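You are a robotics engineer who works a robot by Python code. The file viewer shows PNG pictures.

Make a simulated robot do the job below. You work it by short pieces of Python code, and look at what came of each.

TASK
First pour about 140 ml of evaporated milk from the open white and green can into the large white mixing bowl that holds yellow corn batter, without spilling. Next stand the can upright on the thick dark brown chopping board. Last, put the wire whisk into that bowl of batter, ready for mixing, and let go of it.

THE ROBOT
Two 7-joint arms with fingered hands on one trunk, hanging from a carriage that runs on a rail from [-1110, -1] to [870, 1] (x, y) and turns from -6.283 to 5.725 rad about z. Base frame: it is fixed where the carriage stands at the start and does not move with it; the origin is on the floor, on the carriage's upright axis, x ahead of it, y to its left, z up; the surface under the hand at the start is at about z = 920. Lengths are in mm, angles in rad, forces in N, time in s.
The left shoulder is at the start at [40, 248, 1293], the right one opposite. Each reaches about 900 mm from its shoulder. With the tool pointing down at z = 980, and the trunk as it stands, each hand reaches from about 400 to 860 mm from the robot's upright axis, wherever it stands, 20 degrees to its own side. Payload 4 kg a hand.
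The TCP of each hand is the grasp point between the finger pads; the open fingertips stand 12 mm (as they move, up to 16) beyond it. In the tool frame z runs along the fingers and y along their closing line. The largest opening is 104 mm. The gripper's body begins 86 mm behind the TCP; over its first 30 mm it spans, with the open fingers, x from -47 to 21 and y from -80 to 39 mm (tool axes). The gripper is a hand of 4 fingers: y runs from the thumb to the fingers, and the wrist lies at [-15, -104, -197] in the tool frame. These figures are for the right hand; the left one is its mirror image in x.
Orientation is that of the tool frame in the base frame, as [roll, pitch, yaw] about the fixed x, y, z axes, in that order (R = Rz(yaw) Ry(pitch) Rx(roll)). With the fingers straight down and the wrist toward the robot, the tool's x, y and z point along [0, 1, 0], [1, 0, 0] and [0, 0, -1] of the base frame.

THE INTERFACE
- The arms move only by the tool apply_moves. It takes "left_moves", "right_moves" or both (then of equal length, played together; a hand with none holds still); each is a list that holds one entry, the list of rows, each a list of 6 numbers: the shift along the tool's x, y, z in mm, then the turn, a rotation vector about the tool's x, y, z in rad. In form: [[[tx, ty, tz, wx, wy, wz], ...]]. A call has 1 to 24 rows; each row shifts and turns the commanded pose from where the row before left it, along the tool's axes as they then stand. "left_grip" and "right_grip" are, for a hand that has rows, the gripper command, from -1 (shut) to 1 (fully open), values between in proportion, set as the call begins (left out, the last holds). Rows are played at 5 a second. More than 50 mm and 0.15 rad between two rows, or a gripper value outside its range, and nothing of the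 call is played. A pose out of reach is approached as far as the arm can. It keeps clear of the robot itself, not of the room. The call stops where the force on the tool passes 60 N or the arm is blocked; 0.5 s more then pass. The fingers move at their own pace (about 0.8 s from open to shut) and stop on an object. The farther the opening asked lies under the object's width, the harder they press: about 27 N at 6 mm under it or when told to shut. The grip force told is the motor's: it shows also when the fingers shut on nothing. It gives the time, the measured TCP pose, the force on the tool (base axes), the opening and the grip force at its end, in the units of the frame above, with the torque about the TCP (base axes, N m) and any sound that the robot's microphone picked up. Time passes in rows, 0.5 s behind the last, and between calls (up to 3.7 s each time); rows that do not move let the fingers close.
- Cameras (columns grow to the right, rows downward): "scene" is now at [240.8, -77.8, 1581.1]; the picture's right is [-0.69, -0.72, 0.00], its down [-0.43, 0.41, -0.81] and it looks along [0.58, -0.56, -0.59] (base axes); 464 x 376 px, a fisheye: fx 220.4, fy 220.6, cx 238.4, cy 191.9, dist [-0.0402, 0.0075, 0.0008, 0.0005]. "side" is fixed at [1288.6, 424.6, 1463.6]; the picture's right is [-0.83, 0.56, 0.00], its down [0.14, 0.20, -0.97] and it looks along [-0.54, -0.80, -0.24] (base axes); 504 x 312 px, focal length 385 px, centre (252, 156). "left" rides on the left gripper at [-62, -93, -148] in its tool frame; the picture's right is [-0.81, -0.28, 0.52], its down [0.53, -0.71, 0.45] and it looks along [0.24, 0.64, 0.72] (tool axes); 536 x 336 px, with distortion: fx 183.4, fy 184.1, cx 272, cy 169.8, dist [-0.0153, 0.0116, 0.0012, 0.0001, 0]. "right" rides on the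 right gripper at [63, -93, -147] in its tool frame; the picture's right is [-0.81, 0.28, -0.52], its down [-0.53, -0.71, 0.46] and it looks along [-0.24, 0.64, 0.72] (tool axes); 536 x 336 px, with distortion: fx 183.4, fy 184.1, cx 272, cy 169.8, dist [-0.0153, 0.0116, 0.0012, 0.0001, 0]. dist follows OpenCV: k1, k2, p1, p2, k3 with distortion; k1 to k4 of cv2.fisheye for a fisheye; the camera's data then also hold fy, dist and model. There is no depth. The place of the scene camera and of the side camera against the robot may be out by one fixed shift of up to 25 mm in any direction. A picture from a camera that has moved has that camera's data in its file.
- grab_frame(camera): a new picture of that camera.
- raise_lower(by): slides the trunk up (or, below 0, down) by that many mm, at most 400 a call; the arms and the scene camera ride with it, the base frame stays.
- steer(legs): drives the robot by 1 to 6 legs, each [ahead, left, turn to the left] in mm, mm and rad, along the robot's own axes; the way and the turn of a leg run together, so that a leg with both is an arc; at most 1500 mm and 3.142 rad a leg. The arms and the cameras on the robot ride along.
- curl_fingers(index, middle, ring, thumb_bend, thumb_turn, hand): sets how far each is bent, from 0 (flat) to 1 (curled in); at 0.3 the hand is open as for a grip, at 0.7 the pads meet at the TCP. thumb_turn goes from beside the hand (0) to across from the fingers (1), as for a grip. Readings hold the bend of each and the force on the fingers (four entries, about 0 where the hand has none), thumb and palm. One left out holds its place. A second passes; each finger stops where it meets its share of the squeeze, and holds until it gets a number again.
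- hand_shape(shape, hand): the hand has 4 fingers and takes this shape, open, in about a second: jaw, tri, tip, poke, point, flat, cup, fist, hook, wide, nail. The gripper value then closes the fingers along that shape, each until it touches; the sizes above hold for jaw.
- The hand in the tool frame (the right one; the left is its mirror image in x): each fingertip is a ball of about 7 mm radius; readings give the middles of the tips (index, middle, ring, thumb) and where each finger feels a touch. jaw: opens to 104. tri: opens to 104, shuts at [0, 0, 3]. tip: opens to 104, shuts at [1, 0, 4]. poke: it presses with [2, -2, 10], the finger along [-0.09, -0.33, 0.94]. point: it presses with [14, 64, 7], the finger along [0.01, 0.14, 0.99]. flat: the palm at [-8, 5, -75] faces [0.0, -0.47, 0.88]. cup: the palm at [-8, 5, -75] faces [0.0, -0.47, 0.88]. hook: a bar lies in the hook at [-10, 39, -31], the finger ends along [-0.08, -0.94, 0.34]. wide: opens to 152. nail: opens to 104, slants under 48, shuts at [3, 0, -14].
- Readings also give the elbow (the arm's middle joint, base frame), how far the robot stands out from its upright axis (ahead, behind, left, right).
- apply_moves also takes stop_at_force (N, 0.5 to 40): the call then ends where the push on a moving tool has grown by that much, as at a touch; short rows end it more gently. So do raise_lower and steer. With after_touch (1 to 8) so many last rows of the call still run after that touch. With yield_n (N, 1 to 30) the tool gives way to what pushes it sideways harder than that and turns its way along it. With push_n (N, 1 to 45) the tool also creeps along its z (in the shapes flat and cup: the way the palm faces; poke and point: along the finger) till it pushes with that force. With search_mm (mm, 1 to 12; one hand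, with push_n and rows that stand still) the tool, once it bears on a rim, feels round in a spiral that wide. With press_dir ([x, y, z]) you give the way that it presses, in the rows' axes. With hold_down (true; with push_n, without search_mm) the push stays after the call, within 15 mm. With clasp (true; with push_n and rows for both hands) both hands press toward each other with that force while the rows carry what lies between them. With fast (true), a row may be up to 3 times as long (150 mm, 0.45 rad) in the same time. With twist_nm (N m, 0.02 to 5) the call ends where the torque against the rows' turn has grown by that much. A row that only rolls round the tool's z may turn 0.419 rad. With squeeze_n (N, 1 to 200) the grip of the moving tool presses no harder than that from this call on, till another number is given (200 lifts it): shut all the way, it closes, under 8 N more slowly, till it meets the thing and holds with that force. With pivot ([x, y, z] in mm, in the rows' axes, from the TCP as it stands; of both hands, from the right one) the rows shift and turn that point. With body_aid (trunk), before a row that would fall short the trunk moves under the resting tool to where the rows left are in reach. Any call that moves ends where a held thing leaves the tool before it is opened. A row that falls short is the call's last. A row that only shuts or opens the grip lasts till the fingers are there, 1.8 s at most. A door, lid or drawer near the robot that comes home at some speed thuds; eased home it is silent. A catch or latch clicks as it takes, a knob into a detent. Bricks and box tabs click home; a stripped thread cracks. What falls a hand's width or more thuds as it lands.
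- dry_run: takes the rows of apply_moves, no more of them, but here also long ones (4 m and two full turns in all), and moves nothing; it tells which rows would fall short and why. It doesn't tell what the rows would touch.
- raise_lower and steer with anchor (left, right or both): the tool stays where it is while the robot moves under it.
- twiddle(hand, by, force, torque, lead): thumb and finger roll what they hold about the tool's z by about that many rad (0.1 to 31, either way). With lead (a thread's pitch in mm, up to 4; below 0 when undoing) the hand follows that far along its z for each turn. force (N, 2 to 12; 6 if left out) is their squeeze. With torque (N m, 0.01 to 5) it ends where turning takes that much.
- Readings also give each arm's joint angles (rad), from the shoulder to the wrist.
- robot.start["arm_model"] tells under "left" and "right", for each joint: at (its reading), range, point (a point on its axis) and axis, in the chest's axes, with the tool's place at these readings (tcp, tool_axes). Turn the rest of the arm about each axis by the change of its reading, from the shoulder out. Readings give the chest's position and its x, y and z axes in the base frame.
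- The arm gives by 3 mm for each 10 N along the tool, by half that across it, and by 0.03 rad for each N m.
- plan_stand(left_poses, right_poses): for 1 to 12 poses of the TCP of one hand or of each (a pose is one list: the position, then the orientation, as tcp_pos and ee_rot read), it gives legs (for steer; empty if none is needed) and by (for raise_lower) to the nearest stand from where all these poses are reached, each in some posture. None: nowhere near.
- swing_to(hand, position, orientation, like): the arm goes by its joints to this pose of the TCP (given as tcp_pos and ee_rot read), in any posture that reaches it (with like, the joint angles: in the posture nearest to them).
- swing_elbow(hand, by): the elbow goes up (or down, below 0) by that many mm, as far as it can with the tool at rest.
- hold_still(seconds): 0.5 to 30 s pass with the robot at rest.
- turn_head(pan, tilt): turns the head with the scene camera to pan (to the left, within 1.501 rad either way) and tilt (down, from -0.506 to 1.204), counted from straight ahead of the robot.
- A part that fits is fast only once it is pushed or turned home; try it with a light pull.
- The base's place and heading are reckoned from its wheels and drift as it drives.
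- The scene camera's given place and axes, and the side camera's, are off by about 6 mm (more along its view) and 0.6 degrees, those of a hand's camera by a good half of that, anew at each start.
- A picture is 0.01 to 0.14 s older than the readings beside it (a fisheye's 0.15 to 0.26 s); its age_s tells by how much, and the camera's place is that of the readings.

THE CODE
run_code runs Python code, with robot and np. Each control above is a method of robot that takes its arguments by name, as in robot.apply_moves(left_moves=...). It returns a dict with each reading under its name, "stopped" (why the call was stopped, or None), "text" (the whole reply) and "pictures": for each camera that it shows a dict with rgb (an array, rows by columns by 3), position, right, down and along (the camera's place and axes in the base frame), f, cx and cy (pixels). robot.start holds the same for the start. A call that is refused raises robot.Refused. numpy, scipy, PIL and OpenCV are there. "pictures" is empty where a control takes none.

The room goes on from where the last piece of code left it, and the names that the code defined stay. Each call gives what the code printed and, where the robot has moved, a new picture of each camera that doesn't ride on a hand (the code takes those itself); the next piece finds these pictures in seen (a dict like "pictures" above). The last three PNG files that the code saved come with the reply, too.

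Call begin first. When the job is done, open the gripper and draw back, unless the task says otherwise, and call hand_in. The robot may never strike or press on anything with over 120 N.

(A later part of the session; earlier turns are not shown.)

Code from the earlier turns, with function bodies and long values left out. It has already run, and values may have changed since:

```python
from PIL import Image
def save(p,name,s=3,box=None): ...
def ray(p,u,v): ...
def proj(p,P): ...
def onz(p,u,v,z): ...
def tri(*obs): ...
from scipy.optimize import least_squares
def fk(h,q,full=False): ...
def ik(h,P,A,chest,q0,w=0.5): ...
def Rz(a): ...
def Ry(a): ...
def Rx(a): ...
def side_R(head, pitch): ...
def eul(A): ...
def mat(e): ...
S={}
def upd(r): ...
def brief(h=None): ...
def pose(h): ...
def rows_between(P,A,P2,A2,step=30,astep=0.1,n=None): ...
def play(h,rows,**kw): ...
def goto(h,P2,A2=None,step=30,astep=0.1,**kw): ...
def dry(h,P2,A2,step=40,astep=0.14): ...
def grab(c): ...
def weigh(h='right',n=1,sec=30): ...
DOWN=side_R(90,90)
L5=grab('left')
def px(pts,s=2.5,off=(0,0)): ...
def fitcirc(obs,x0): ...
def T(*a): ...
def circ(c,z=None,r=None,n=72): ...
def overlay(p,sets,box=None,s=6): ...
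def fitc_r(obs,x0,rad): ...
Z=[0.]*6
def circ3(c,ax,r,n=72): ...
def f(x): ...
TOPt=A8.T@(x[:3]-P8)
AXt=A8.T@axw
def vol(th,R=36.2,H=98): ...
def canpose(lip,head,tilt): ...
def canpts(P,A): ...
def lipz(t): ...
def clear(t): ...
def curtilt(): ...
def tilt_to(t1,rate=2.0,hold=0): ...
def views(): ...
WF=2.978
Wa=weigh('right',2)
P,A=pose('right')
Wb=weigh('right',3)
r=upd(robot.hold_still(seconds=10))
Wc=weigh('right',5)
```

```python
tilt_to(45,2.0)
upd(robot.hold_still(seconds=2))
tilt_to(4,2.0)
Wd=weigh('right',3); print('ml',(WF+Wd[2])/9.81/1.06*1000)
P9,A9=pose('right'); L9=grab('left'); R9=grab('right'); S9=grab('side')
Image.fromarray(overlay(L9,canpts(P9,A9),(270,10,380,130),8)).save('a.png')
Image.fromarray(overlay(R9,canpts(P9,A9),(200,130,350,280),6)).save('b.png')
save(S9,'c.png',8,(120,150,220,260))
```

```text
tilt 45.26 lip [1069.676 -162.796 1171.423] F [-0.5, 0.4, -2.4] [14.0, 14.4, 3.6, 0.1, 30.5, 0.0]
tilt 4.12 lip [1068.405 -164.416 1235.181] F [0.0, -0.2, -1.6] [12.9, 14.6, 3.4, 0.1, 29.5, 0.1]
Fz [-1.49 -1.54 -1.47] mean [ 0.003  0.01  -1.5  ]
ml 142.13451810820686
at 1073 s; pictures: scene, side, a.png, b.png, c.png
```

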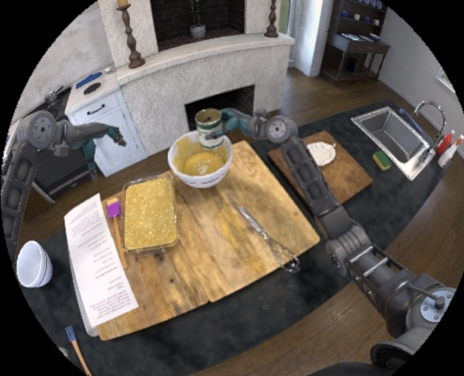

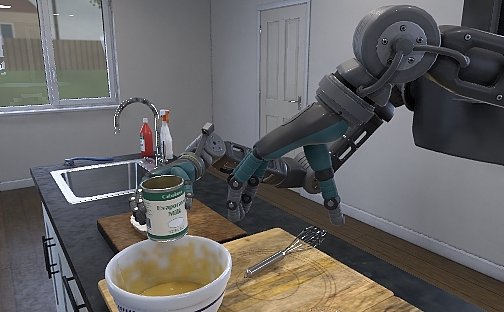

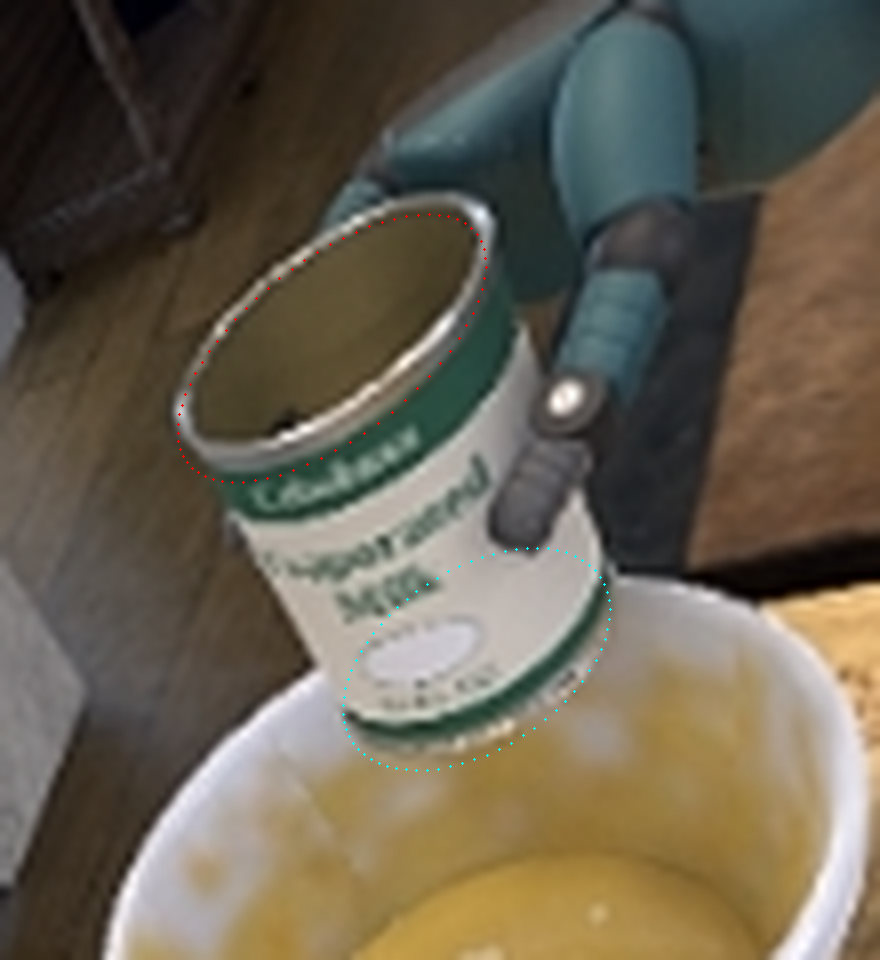

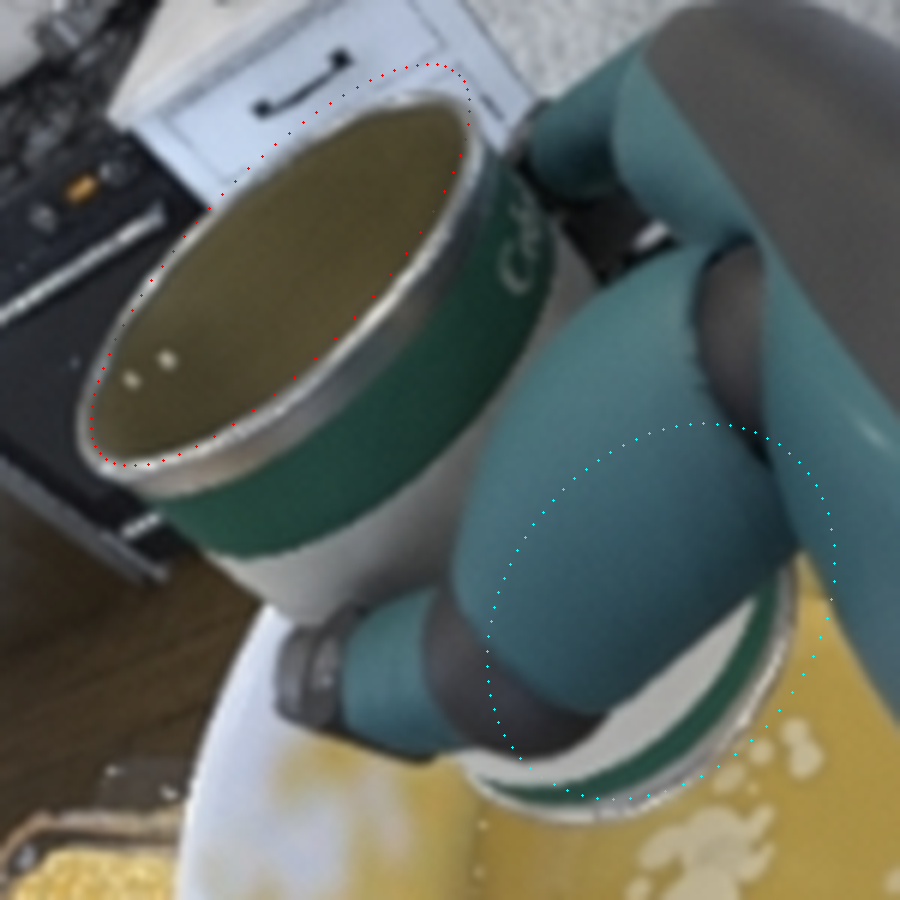

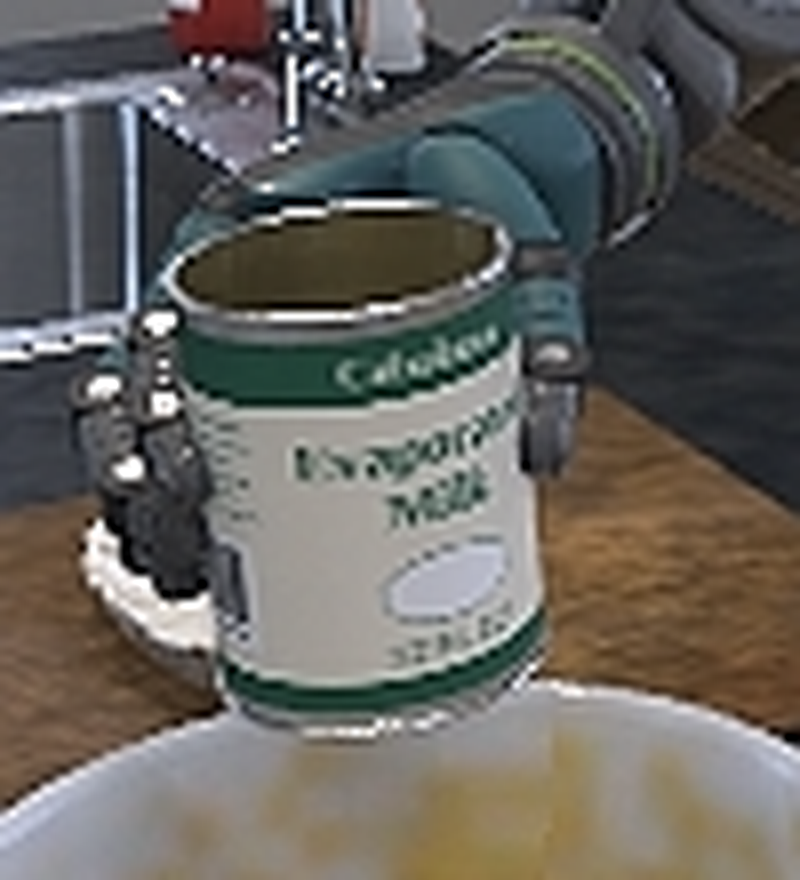

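```python
O=[(L9,px([(181,410),(225,325),(320,245),(420,203),(470,205),(490,235),(450,320),(370,392),(290,432),(215,450)],8,(270,10)),px([(350,738),(410,757),(500,731),(570,682),(608,615)],8,(270,10))),
   (R9,px([(84,420),(110,467),(200,457),(320,378),(420,260),(476,140),(440,96),(340,122),(220,210),(125,315)],6,(200,130)),px([(475,783),(550,818),(640,805),(740,725),(790,610)],6,(200,130))),
   (S9,px([(170,280),(230,230),(340,205),(450,209),(508,248),(440,300),(330,320),(220,317)],8,(120,150)),px([(235,710),(320,732),(420,720),(510,685)],8,(120,150)))]
def resid(p,pts,c,ax,rad):
    out=[]
    for uv in pts:
        C=proj(p,circ3(c,ax,rad,181)); a=C[:-1];d=C[1:]-a; t=np.clip(((uv-a)*d).sum(1)/(d*d).sum(1),0,1); e=uv-(a+d*t[:,None]); i=np.argmin((e*e).sum(1))
        out.append((e[i,0]*d[i,1]-e[i,1]*d[i,0])/np.linalg.norm(d[i]))
    return out
c0=P9+A9@TOPt
def f(x,sel=(0,1,2)):
    ax=np.array([x[0],x[1],100.]);ax/=np.linalg.norm(ax);res=[]
    for i in sel:
        p,t,b=O[i];c=c0+x[2+3*i:5+3*i]
        res+=resid(p,t,c,ax,37.0)+resid(p,b,c-99*ax,ax,37.3)
    return np.r_[res,0.01*x]
r=least_squares(f,np.zeros(11)); print(r.x,np.std(r.fun))
for i in range(3):
    ri=least_squares(lambda x:f(x,(i,)),r.x); print(i,ri.x[:2],ri.x[2+3*i:5+3*i],np.std(ri.fun))
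axw=np.array([r.x[0],r.x[1],100.]);axw/=np.linalg.norm(axw)
TOP2=A9.T@(c0+(r.x[2:5]+r.x[5:8])/2-P9); AX2=A9.T@axw; print(TOP2,AX2,TOPt,AXt)
```

```text
[  3.983  -2.723   1.281  -9.363  -0.251   0.961   2.302  -2.954  49.636 121.618  57.003] 1.2249773681226173
0 [ 3.326 -0.427] [ 0.786 -7.929  0.459] 0.16740242228527238
1 [ 4.6   -0.598] [ 1.463  3.182 -3.343] 0.273615046393474
2 [ 3.124 -8.937] [ 42.757 104.908  52.048] 1.514752174701039
[ 41.136   5.88  -18.104] [ 0.93   0.042 -0.365] [ 43.692   3.732 -15.836] [ 0.959  0.003 -0.284]
at 1073 s; pictures: none, as the robot has not moved
```

```python
axw=np.array([4,-0.5,100.]);axw/=np.linalg.norm(axw)
TOPt=A9.T@(c0+[1,-2.5,-1.5]-P9); AXt=A9.T@axw
Ft=np.array([0,0,1.])-AXt*AXt[2];Ft/=np.linalg.norm(Ft); Ct=np.array([Ft,np.cross(AXt,Ft),AXt]).T
LIPt=TOPt+37.2*Ft; BOTt=TOPt-100*AXt
print('leaf',[onz(L5,*px([uv])[0],980).round() for uv in [(810,271),(860,250),(895,205),(910,160),(875,128),(795,220)]])
print('board',[onz(L5,*px([uv])[0],952).round() for uv in [(1056,362),(1143,60),(815,135),(716,330)]])
def standpose(b,head):
    A=Rz(head)@Ct.T; return np.array(b,float)-A@BOTt,A
q=S['right_joint angles'];ch=np.array(S['chest position'])
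SP=[805,-585]
for b,h in [([950,-330,1140],65),([*SP,1060],52),([*SP,952],52)]:
    p,A=standpose(b,h); q,e=ik('right',p,A,ch,q); print(p,q,round(e,1),fk('right',q,True)[2][[3,5]].ravel()+np.r_[ch,ch])
p,A=standpose([950,-340,1145],65); goto('right',p,A,step=12,astep=0.03)
p,A=standpose([*SP,1010],52); dry('right',p,A); goto('right',p,A,step=14,astep=0.03); brief('right')
P,A=pose('right')
Image.fromarray(overlay(grab('right'),canpts(P,A),None,2.5)).save('a.png')
save(grab('scene'),'b.png',6,(240,110,420,270))
```

```text
leaf [array([ 951., -520.,  980.]), array([ 904., -547.,  980.]), array([ 887., -609.,  980.]), array([ 892., -676.,  980.]), array([ 954., -746.,  980.]), array([1005., -602.,  980.])]
board [array([ 717., -447.,  952.]), array([ 722., -796.,  952.]), array([1068., -804.,  952.]), array([1066., -452.,  952.])]
[ 947.249 -326.732 1194.87 ] [ 0.19   0.451  0.254  1.777  1.182 -0.95   0.647] 0.0 [ 453.382 -395.613 1106.513  772.096 -456.595 1245.156]
[ 803.054 -581.197 1114.87 ] [-0.074  0.459  0.858  1.537  1.516 -1.146  0.174] 0.0 [ 368.909 -411.845 1103.085  603.174 -668.338 1165.138]
[ 803.054 -581.197 1006.87 ] [-0.013  0.392  0.84   1.263  1.563 -1.129 -0.142] 0.0 [ 386.301 -392.293 1092.98   603.17  -668.339 1057.124]
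right at [ 945.  -334.8 1199.3] err [-2.249  1.932 -0.57 ] 0.006 F [-0.2, 0.1, -1.4]
every row is in reach
right fingertips at the last pose, as now bent (base frame): [[838.0, -601.0, 1068.0], [836.0, -607.0, 1053.0], [832.0, -615.0, 1038.0], [777.0, -556.0, 1063.0]]
right at [ 801.8 -583.3 1064.5] err [-1.254 -2.103 -0.37 ] 0.005 F [-0.5, 0.2, 0.1]
right pos [801.8, -583.3, 1064.5] rot [3.034, -1.219, 1.018] F [-0.5, 0.2, 0.1] T [0.03, -0.02, -0.01] w 58.2 ff 27.2 q [-0.147, 0.489, 0.771, 1.435, 1.662, -1.03, 0.033] elb [350.1, -419.6, 1107.0]
stopped None chest [329.7, 1.1, 1384.3] t 1081.3
at 1081 s; pictures: scene, side, a.png, b.png
```

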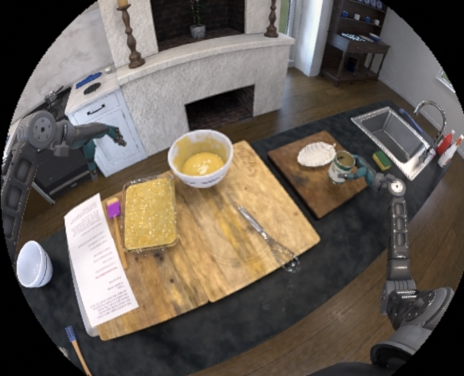

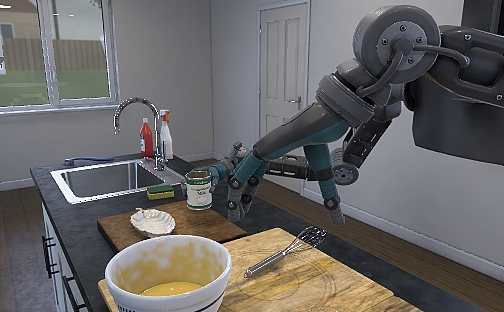

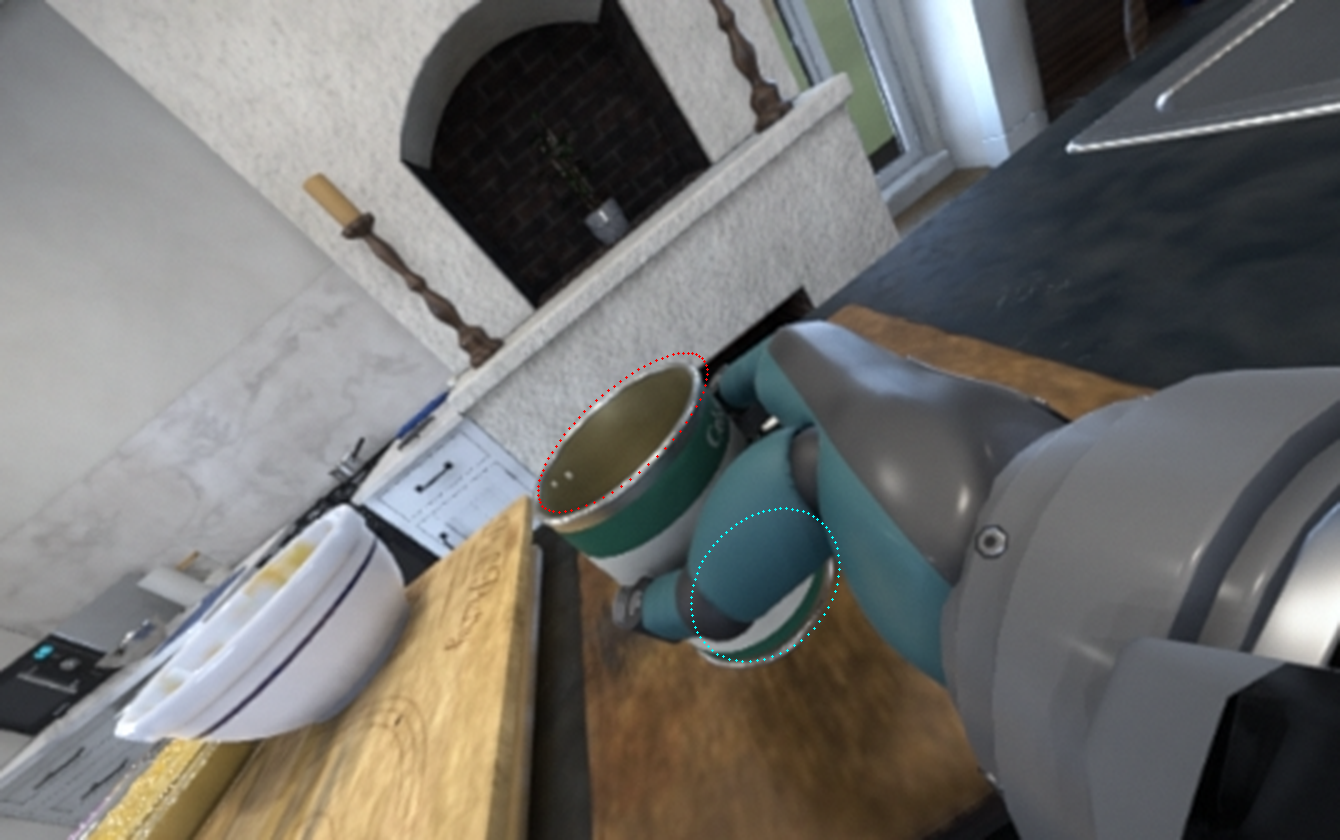

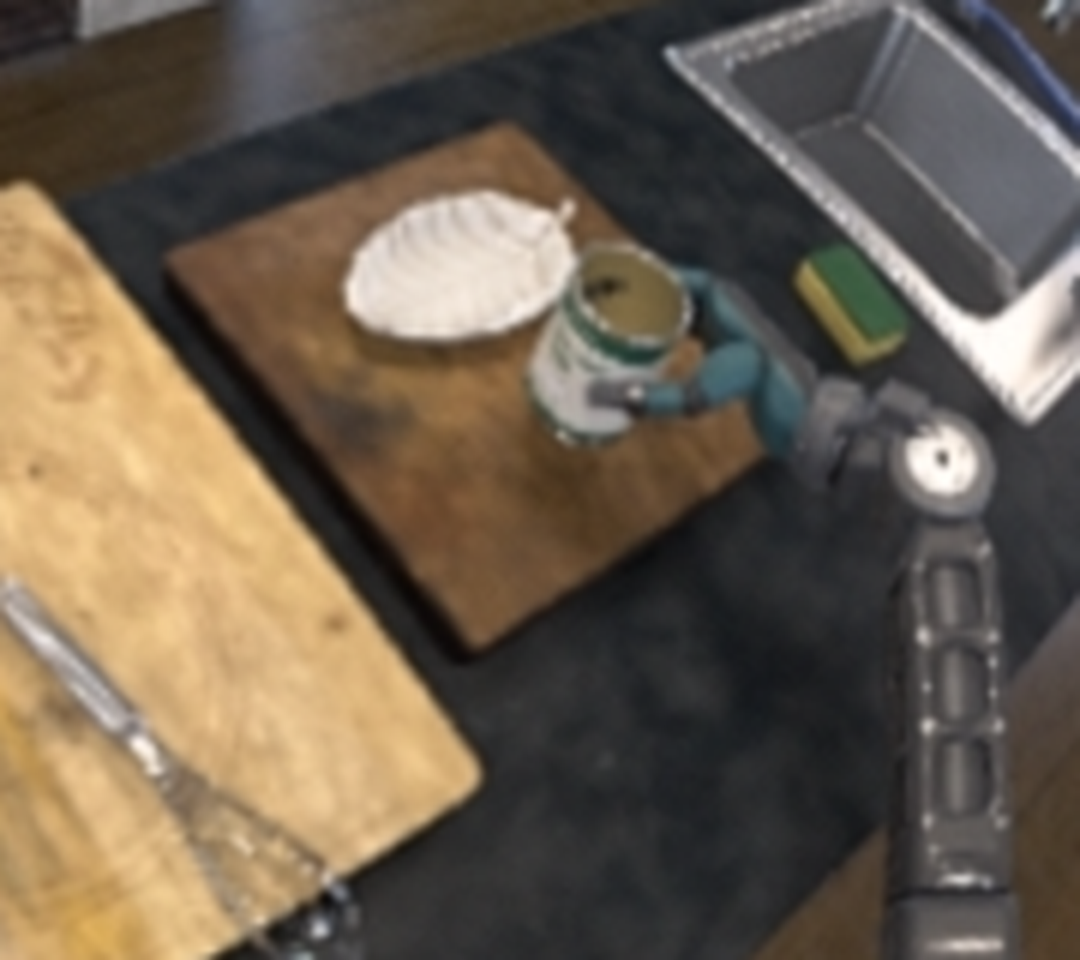

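```python
print(S['right_fingertips'],S.get('right_touch'),S['right_finger forces'])
SP=[797,-565]
p,A=standpose([*SP,972],52); goto('right',p,A,step=8,astep=0.03)
P,_=pose('right')
r=goto('right',P+[0,0,-32],A,step=1.5,stop_at_force=3)
r=upd(robot.hold_still(seconds=3)); print(r['right_mean force']); P,A=pose('right'); print('bottom',P+A@BOTt, A@AXt)
save(grab('side'),'a.png',8,(150,150,270,250))
Image.fromarray(overlay(grab('right'),canpts(P,A),(150,100,400,320),4)).save('b.png')
```

```text
[[5.0, 40.3, 5.0], [-11.9, 42.2, 3.9], [-27.1, 43.2, 1.4], [2.0, -36.5, 3.0]] [[6.0, 38.2, -1.4], [-11.1, 38.9, 2.9], [-26.5, 37.5, 1.0], [1.3, -33.6, -1.8]] [12.8, 13.7, 3.3, 0.0, 28.4, 0.0]
right at [ 796.8 -558.6 1025.5] err [ 1.746  2.597 -1.37 ] 0.005 F [0.2, 0.1, -2.0]
STOPPED stopped in row 15 (right hand): the force on the tool changed by as much as was asked; the commanded pose now lies on the row's line, as far along as the tool got
right at [ 795.9 -558.  1009. ] err [-0.9  0.6 15.5] 0.005 F [-0.2, -0.3, 0.2]
[-0.15, -0.07, -0.52]
bottom [ 797.993 -561.753  954.036] [-0.005 -0.001  1.   ]
at 1089 s; pictures: scene, side, a.png, b.png
```

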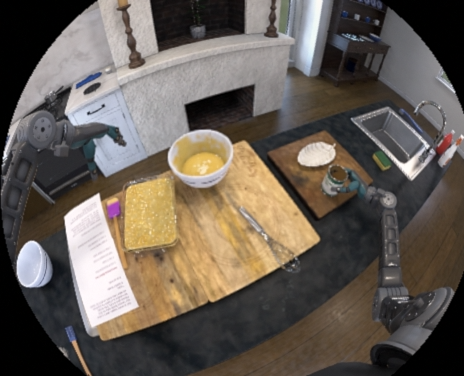

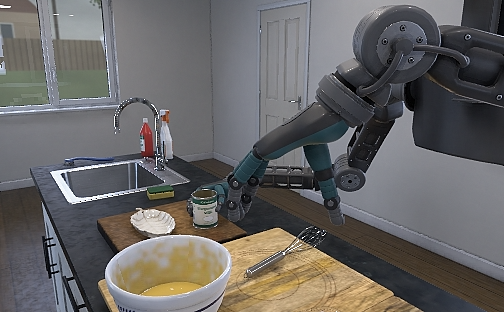

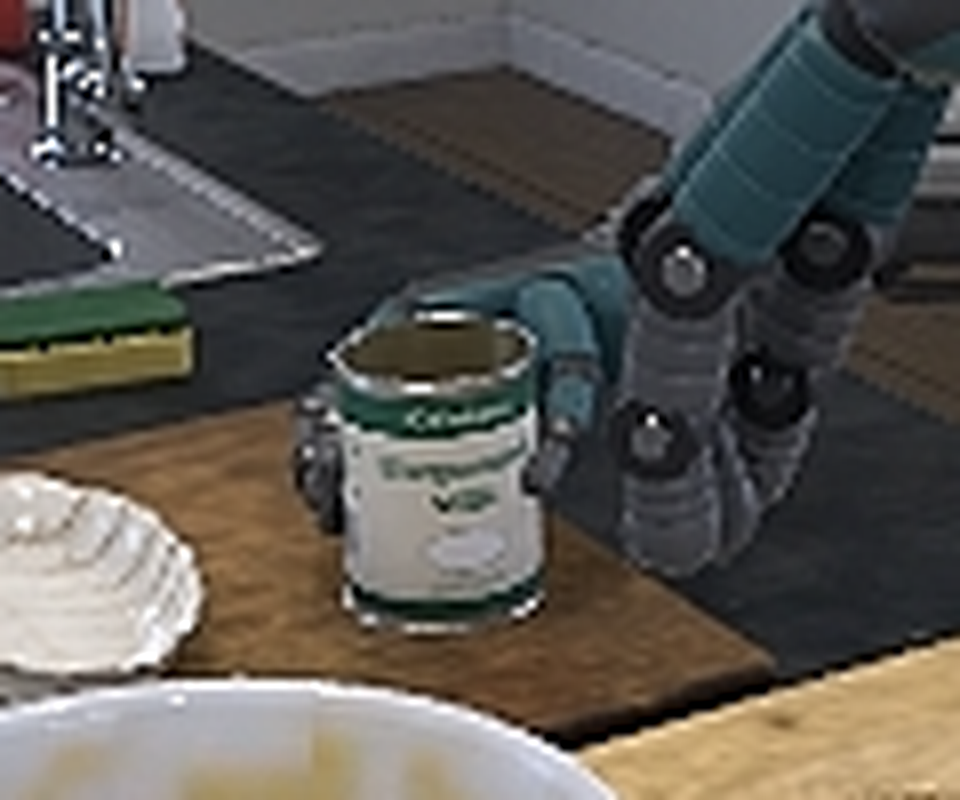

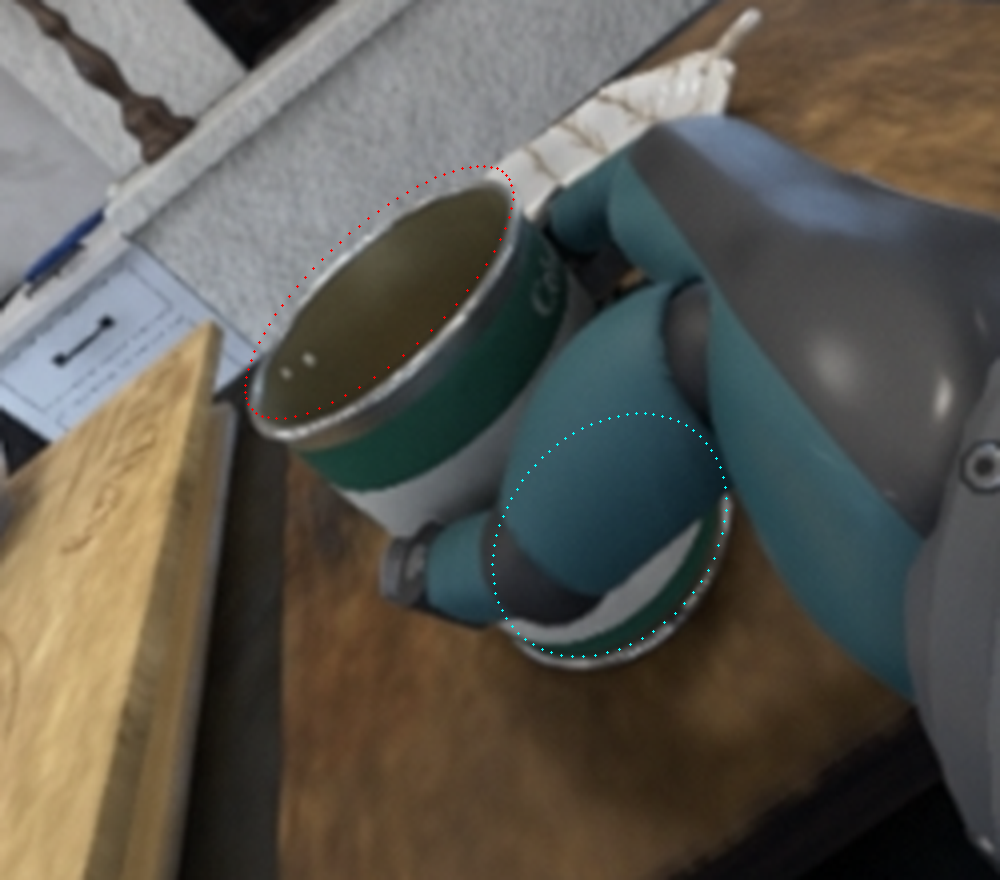

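```python
P,A=pose('right')
r=play('right',rows_between(P,A,P+[0,0,-1],A,n=1)+[Z]*4); print(S['right_mean force'])
r=upd(robot.apply_moves(right_moves=[[Z]*5],right_grip=-1,squeeze_n=4)); print(S['right_width'],S['right_mean force'],S['right_finger forces'])
r=upd(robot.apply_moves(right_moves=[[Z]*5],right_grip=0.6)); print(S['right_width'],S['right_mean force'],S['right_finger forces'])
r=upd(robot.apply_moves(right_moves=[[Z]*5],right_grip=1,squeeze_n=200)); print(S['right_width'],S['right_mean force'],S['right_finger forces'])
save(grab('right'),'a.png',3,(150,100,400,320))
P,A=pose('right')
for d in (25,55,100):
    goto('right',P-d*A[:,2],A,step=7); print(S['right_finger forces'])
save(grab('right'),'b.png',2.5)
save(grab('side'),'c.png',8,(150,150,270,250))
```

```text
[-0.7, 0.31, 2.14]
67.4 [-0.17, -0.01, 2.59] [0.4, 6.8, 0.3, 0.0, 7.0, 0.1]
84.9 [0.1, -0.09, 0.23] [0.1, 0.0, 0.1, 0.0, 0.0, 0.0]
96.2 [0.06, -0.12, 0.03] [0.0, 0.0, 0.1, 0.0, 0.0, 0.1]
right at [ 780.3 -576.8 1015.5] err [-1.171  0.052 -1.669] 0.0 F [-0.4, 0.6, -0.1]
[0.1, 0.1, 0.0, 0.0, 0.1, 0.0]
right at [ 763.2 -600.3 1028.8] err [-0.835 -1.306  1.347] 0.004 F [-1.2, 0.4, -0.6]
[0.1, 0.0, 0.0, 0.0, 0.1, 0.0]
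right at [ 738.9 -631.6 1042.1] err [ 1.018  0.607 -0.777] 0.005 F [-0.1, 0.1, -0.2]
[0.0, 0.0, 0.0, 0.0, 0.0, 0.0]
at 1106 s; pictures: scene, side, a.png, b.png, c.png
```

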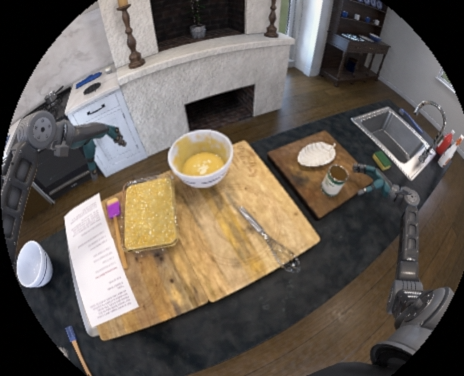

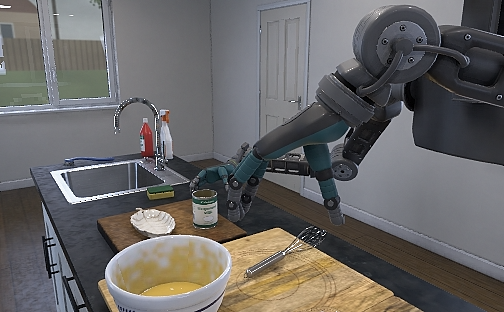

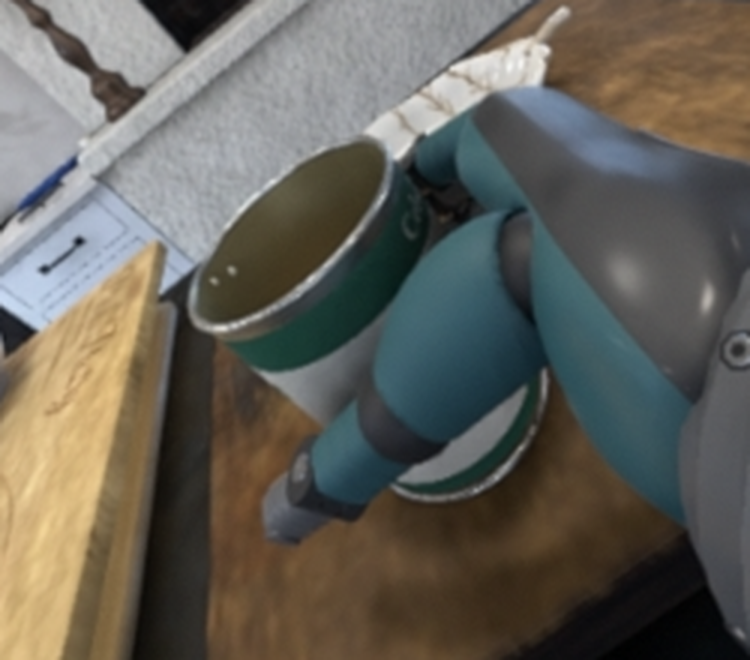

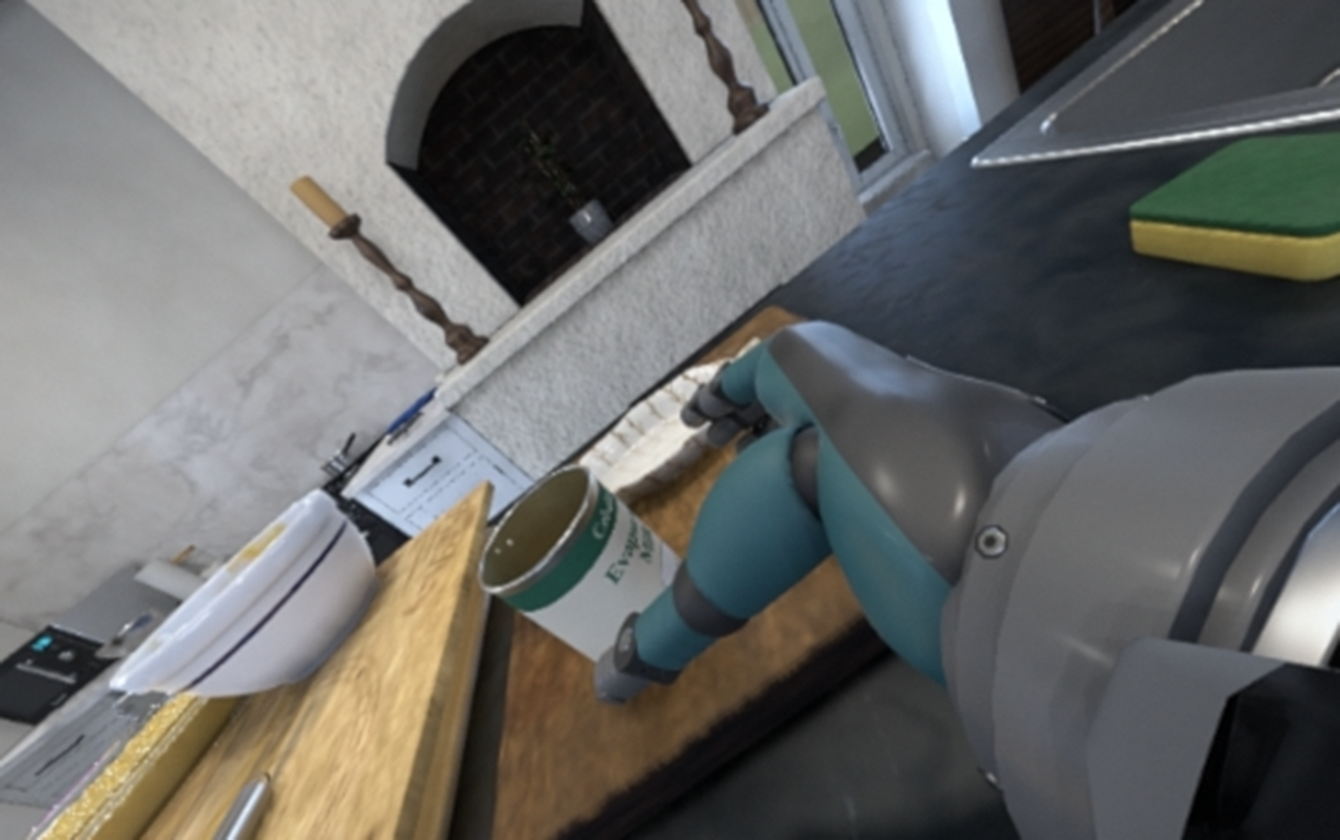

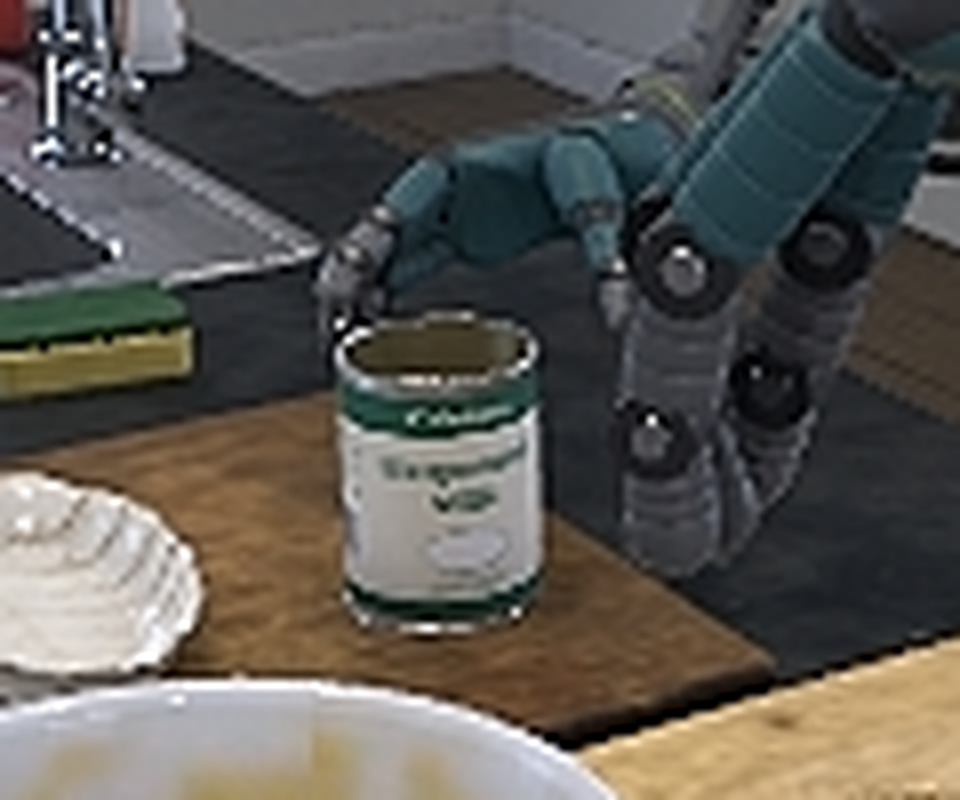

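```python
P,A=pose('right'); goto('right',P+[-20,0,170],A,step=20)
goto('left',[900,-20,1250],Rz(-45)@DOWN)
goto('left',[850,-60,1130],Rz(-45)@DOWN); upd(robot.hold_still(seconds=1)); La=grab('left')
goto('left',[850,-220,1130],Rz(-45)@DOWN); upd(robot.hold_still(seconds=1)); Lb=grab('left')
save(La,'a.png',4.5,(250,100,536,336)); save(Lb,'b.png',4.5,(250,100,536,336))
```

```text
right at [ 719.2 -632.8 1212.9] err [ 0.3 -1.2  0.8] 0.002 F [0.3, 0.0, -0.2]
left at [ 900.9  -18.7 1249.1] err [ 0.9  1.3 -0.9] 0.006 F [0.1, 0.0, -0.1]
left at [ 849.7  -61.9 1131.3] err [-0.3 -1.9  1.3] 0.005 F [0.4, -0.4, -0.1]
left at [ 849.8 -220.8 1131.2] err [-0.2 -0.8  1.2] 0.007 F [-0.7, 0.1, -0.2]
at 1117 s; pictures: scene, side, a.png, b.png
```

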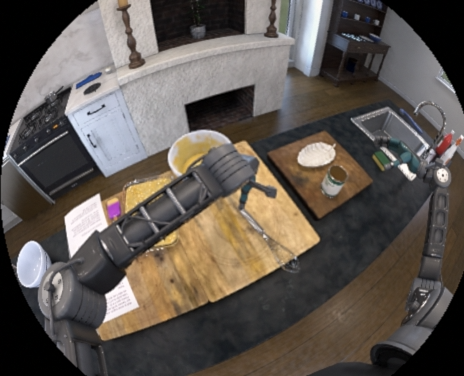

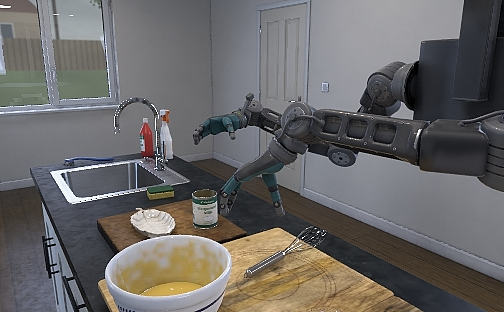

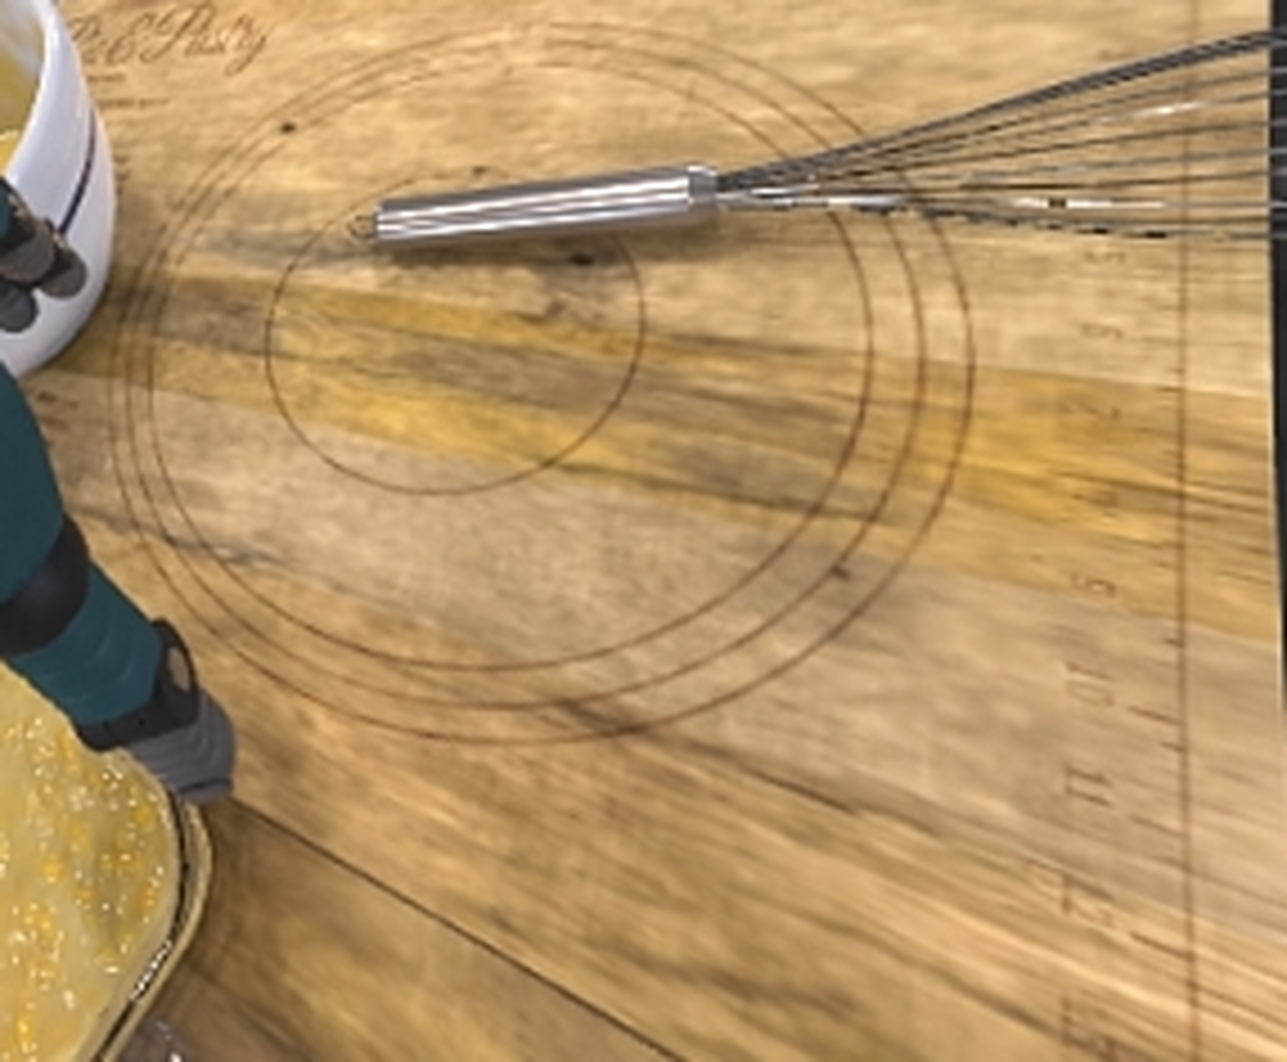

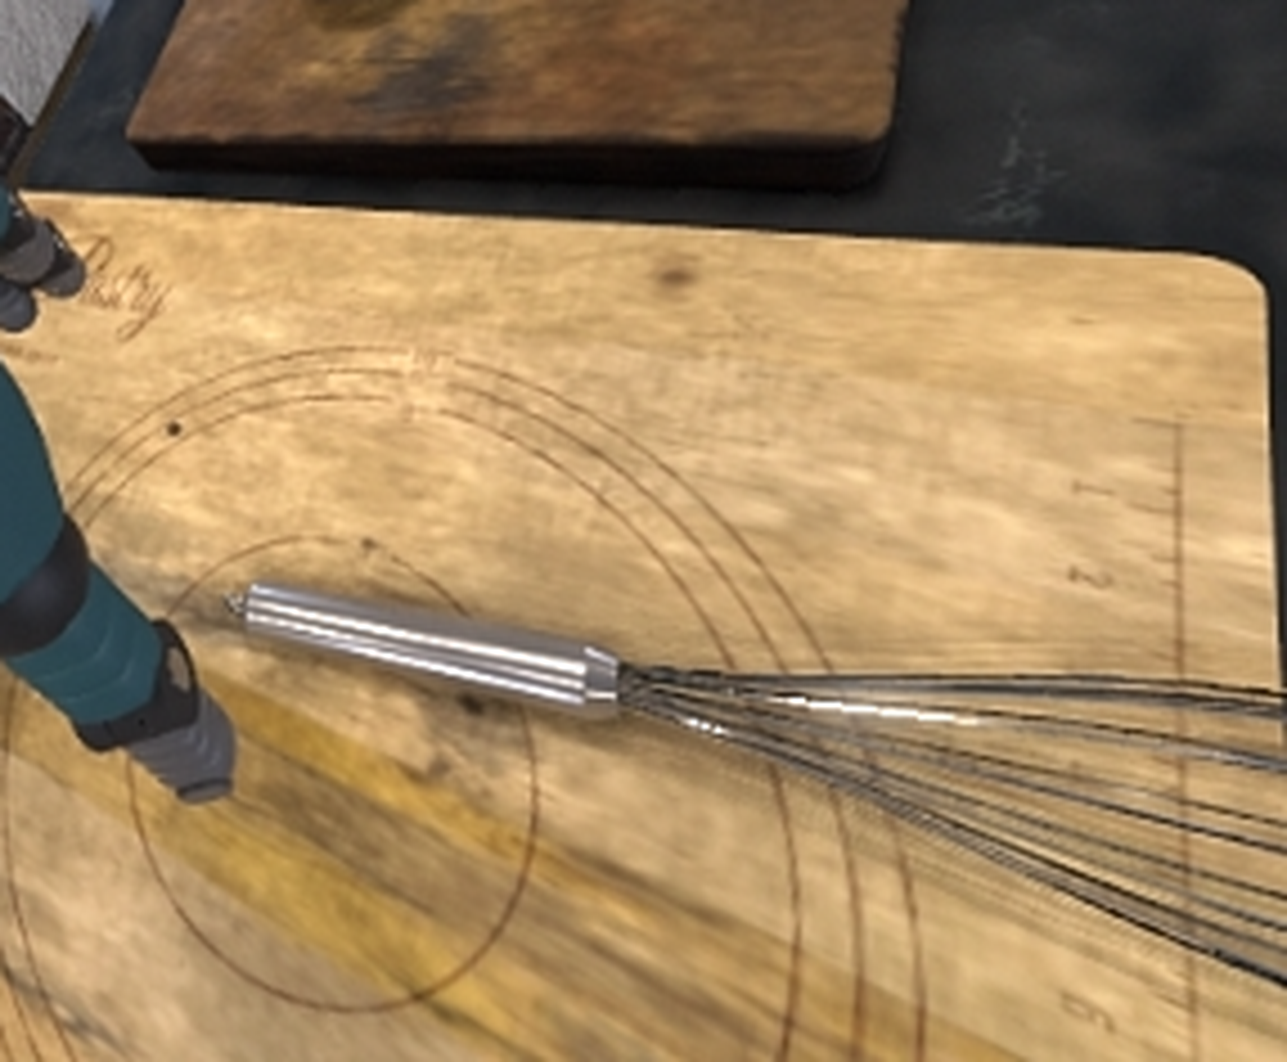

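```python
def T2(a,b): return tri((La,*px([a],4.5,(250,100))[0]),(Lb,*px([b],4.5,(250,100))[0]))
HE,e1=T2((377,222),(249,607)); HN,e2=T2((718,192),(620,686)); print(HE,e1,HN,e2)
print('knots',T2((288,128),(174,430)),T2((479,172),(368,544)),T2((580,260),(472,705)))
print('diam',np.linalg.norm(onz(Lb,*px([(420,613)],4.5,(250,100))[0],993)-onz(Lb,*px([(412,671)],4.5,(250,100))[0],993)))
D=(HN-HE)/np.linalg.norm(HN-HE); print(D,np.linalg.norm(HN-HE))
zt=np.array([0,0,-1.])-D*(-D[2]); zt/=np.linalg.norm(zt); AW=np.array([D,np.cross(zt,D),zt]).T; print(AW)
PW=HE+42*D; print(PW)
q=S['right_joint angles'];ch=np.array(S['chest position'])
for p in [PW+[0,0,180],PW]:
    q,e=ik('right',p,AW,ch,q); print(p,q,round(e,1),fk('right',q,True)[2][[3,5]].ravel()+np.r_[ch,ch])
goto('left',[860,0,1220],Rz(-45)@DOWN)
goto('left',[900,70,1200],Rz(-45)@DOWN)
dry('right',PW+[0,-20,190],AW)
```

```text
[ 870.886 -211.698  992.195] [0.7, 0.7] [ 759.771 -228.634  996.251] [0.5, 0.5]
knots (array([ 936.891, -270.273,  978.042]), [0.7, 0.7]) (array([ 842.817, -248.426,  975.879]), [0.8, 0.8]) (array([ 797.678, -209.981,  977.158]), [0.3, 0.3])
diam 17.712499353957757
[-0.988 -0.151  0.036] 112.47161587135598
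[[-0.988 -0.151 -0.036]
 [-0.151  0.989 -0.005]
 [ 0.036 -0.    -0.999]]
[ 829.392 -218.023  993.71 ]
[ 829.392 -218.023 1173.71 ] [ 0.694  0.487 -0.244  1.662  1.392 -1.997 -1.01 ] 0.0 [ 579.105 -394.198 1181.074  867.033 -318.02  1370.319]
[ 829.392 -218.023  993.71 ] [ 0.461  0.487 -0.334  1.495  1.242 -1.711 -1.325] 0.0 [ 526.163 -392.108 1137.079  867.04  -318.028 1190.311]
left at [ 860.6   -2.2 1220.9] err [ 0.6 -2.2  0.9] 0.008 F [-1.1, 0.1, -0.4]
left at [ 901.    72.8 1202. ] err [1.  2.8 2. ] 0.009 F [-0.2, 0.1, 1.8]
every row is in reach
right fingertips at the last pose, as now bent (base frame): [[814.0, -180.0, 1178.0], [831.0, -177.0, 1176.0], [847.0, -174.0, 1178.0], [838.0, -295.0, 1179.0]]
at 1122 s; pictures: scene, side
```

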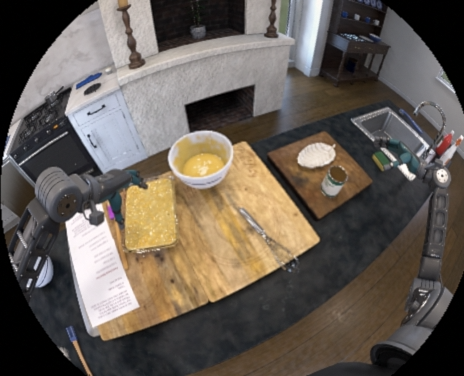

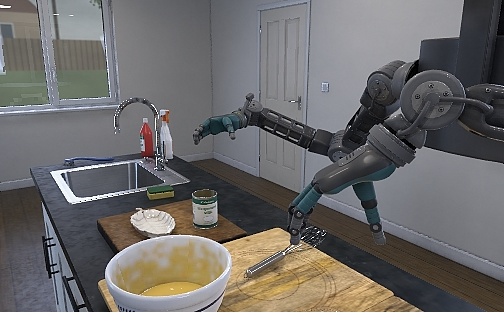

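```python
goto('right',PW+[0,-20,170],AW,step=22,astep=0.08)
goto('right',PW+[0,0,60],AW,step=15,right_grip=0.0); upd(robot.hold_still(seconds=1)); brief('right'); print(S['right_fingertips'])
hl=np.array([HE+D*t for t in np.linspace(0,275,56)])
P,A=pose('right'); tips=np.array(S['right_fingertips'])@A.T+P
Image.fromarray(overlay(grab('right'),[hl,tips],None,2.5)).save('a.png')
Image.fromarray(overlay(grab('left'),[hl,tips],(250,0,536,236),4)).save('b.png')
```

```text
right at [ 827.4 -236.7 1162.2] err [-1.992  1.323 -1.51 ] 0.008 F [0.4, -0.4, -0.3]
right at [ 830.2 -217.4 1054.2] err [0.808 0.623 0.49 ] 0.005 F [-0.9, 0.4, -0.7]
right pos [830.1, -217.5, 1054.1] rot [-3.14, -0.031, -2.991] F [0.0, -0.6, 0.5] T [0.0, 0.0, 0.03] w 51.6 ff 0.1 q [0.62, 0.689, -0.543, 1.587, 1.494, -1.621, -1.182] elb [541.7, -441.9, 1184.5]
stopped None chest [330.7, 0.1, 1382.5] t 1134.7
[[5.5, 32.7, 3.9], [-10.7, 32.7, 4.2], [-27.0, 33.5, -0.6], [0.2, -33.1, 2.5]]
at 1135 s; pictures: scene, side, a.png, b.png
```

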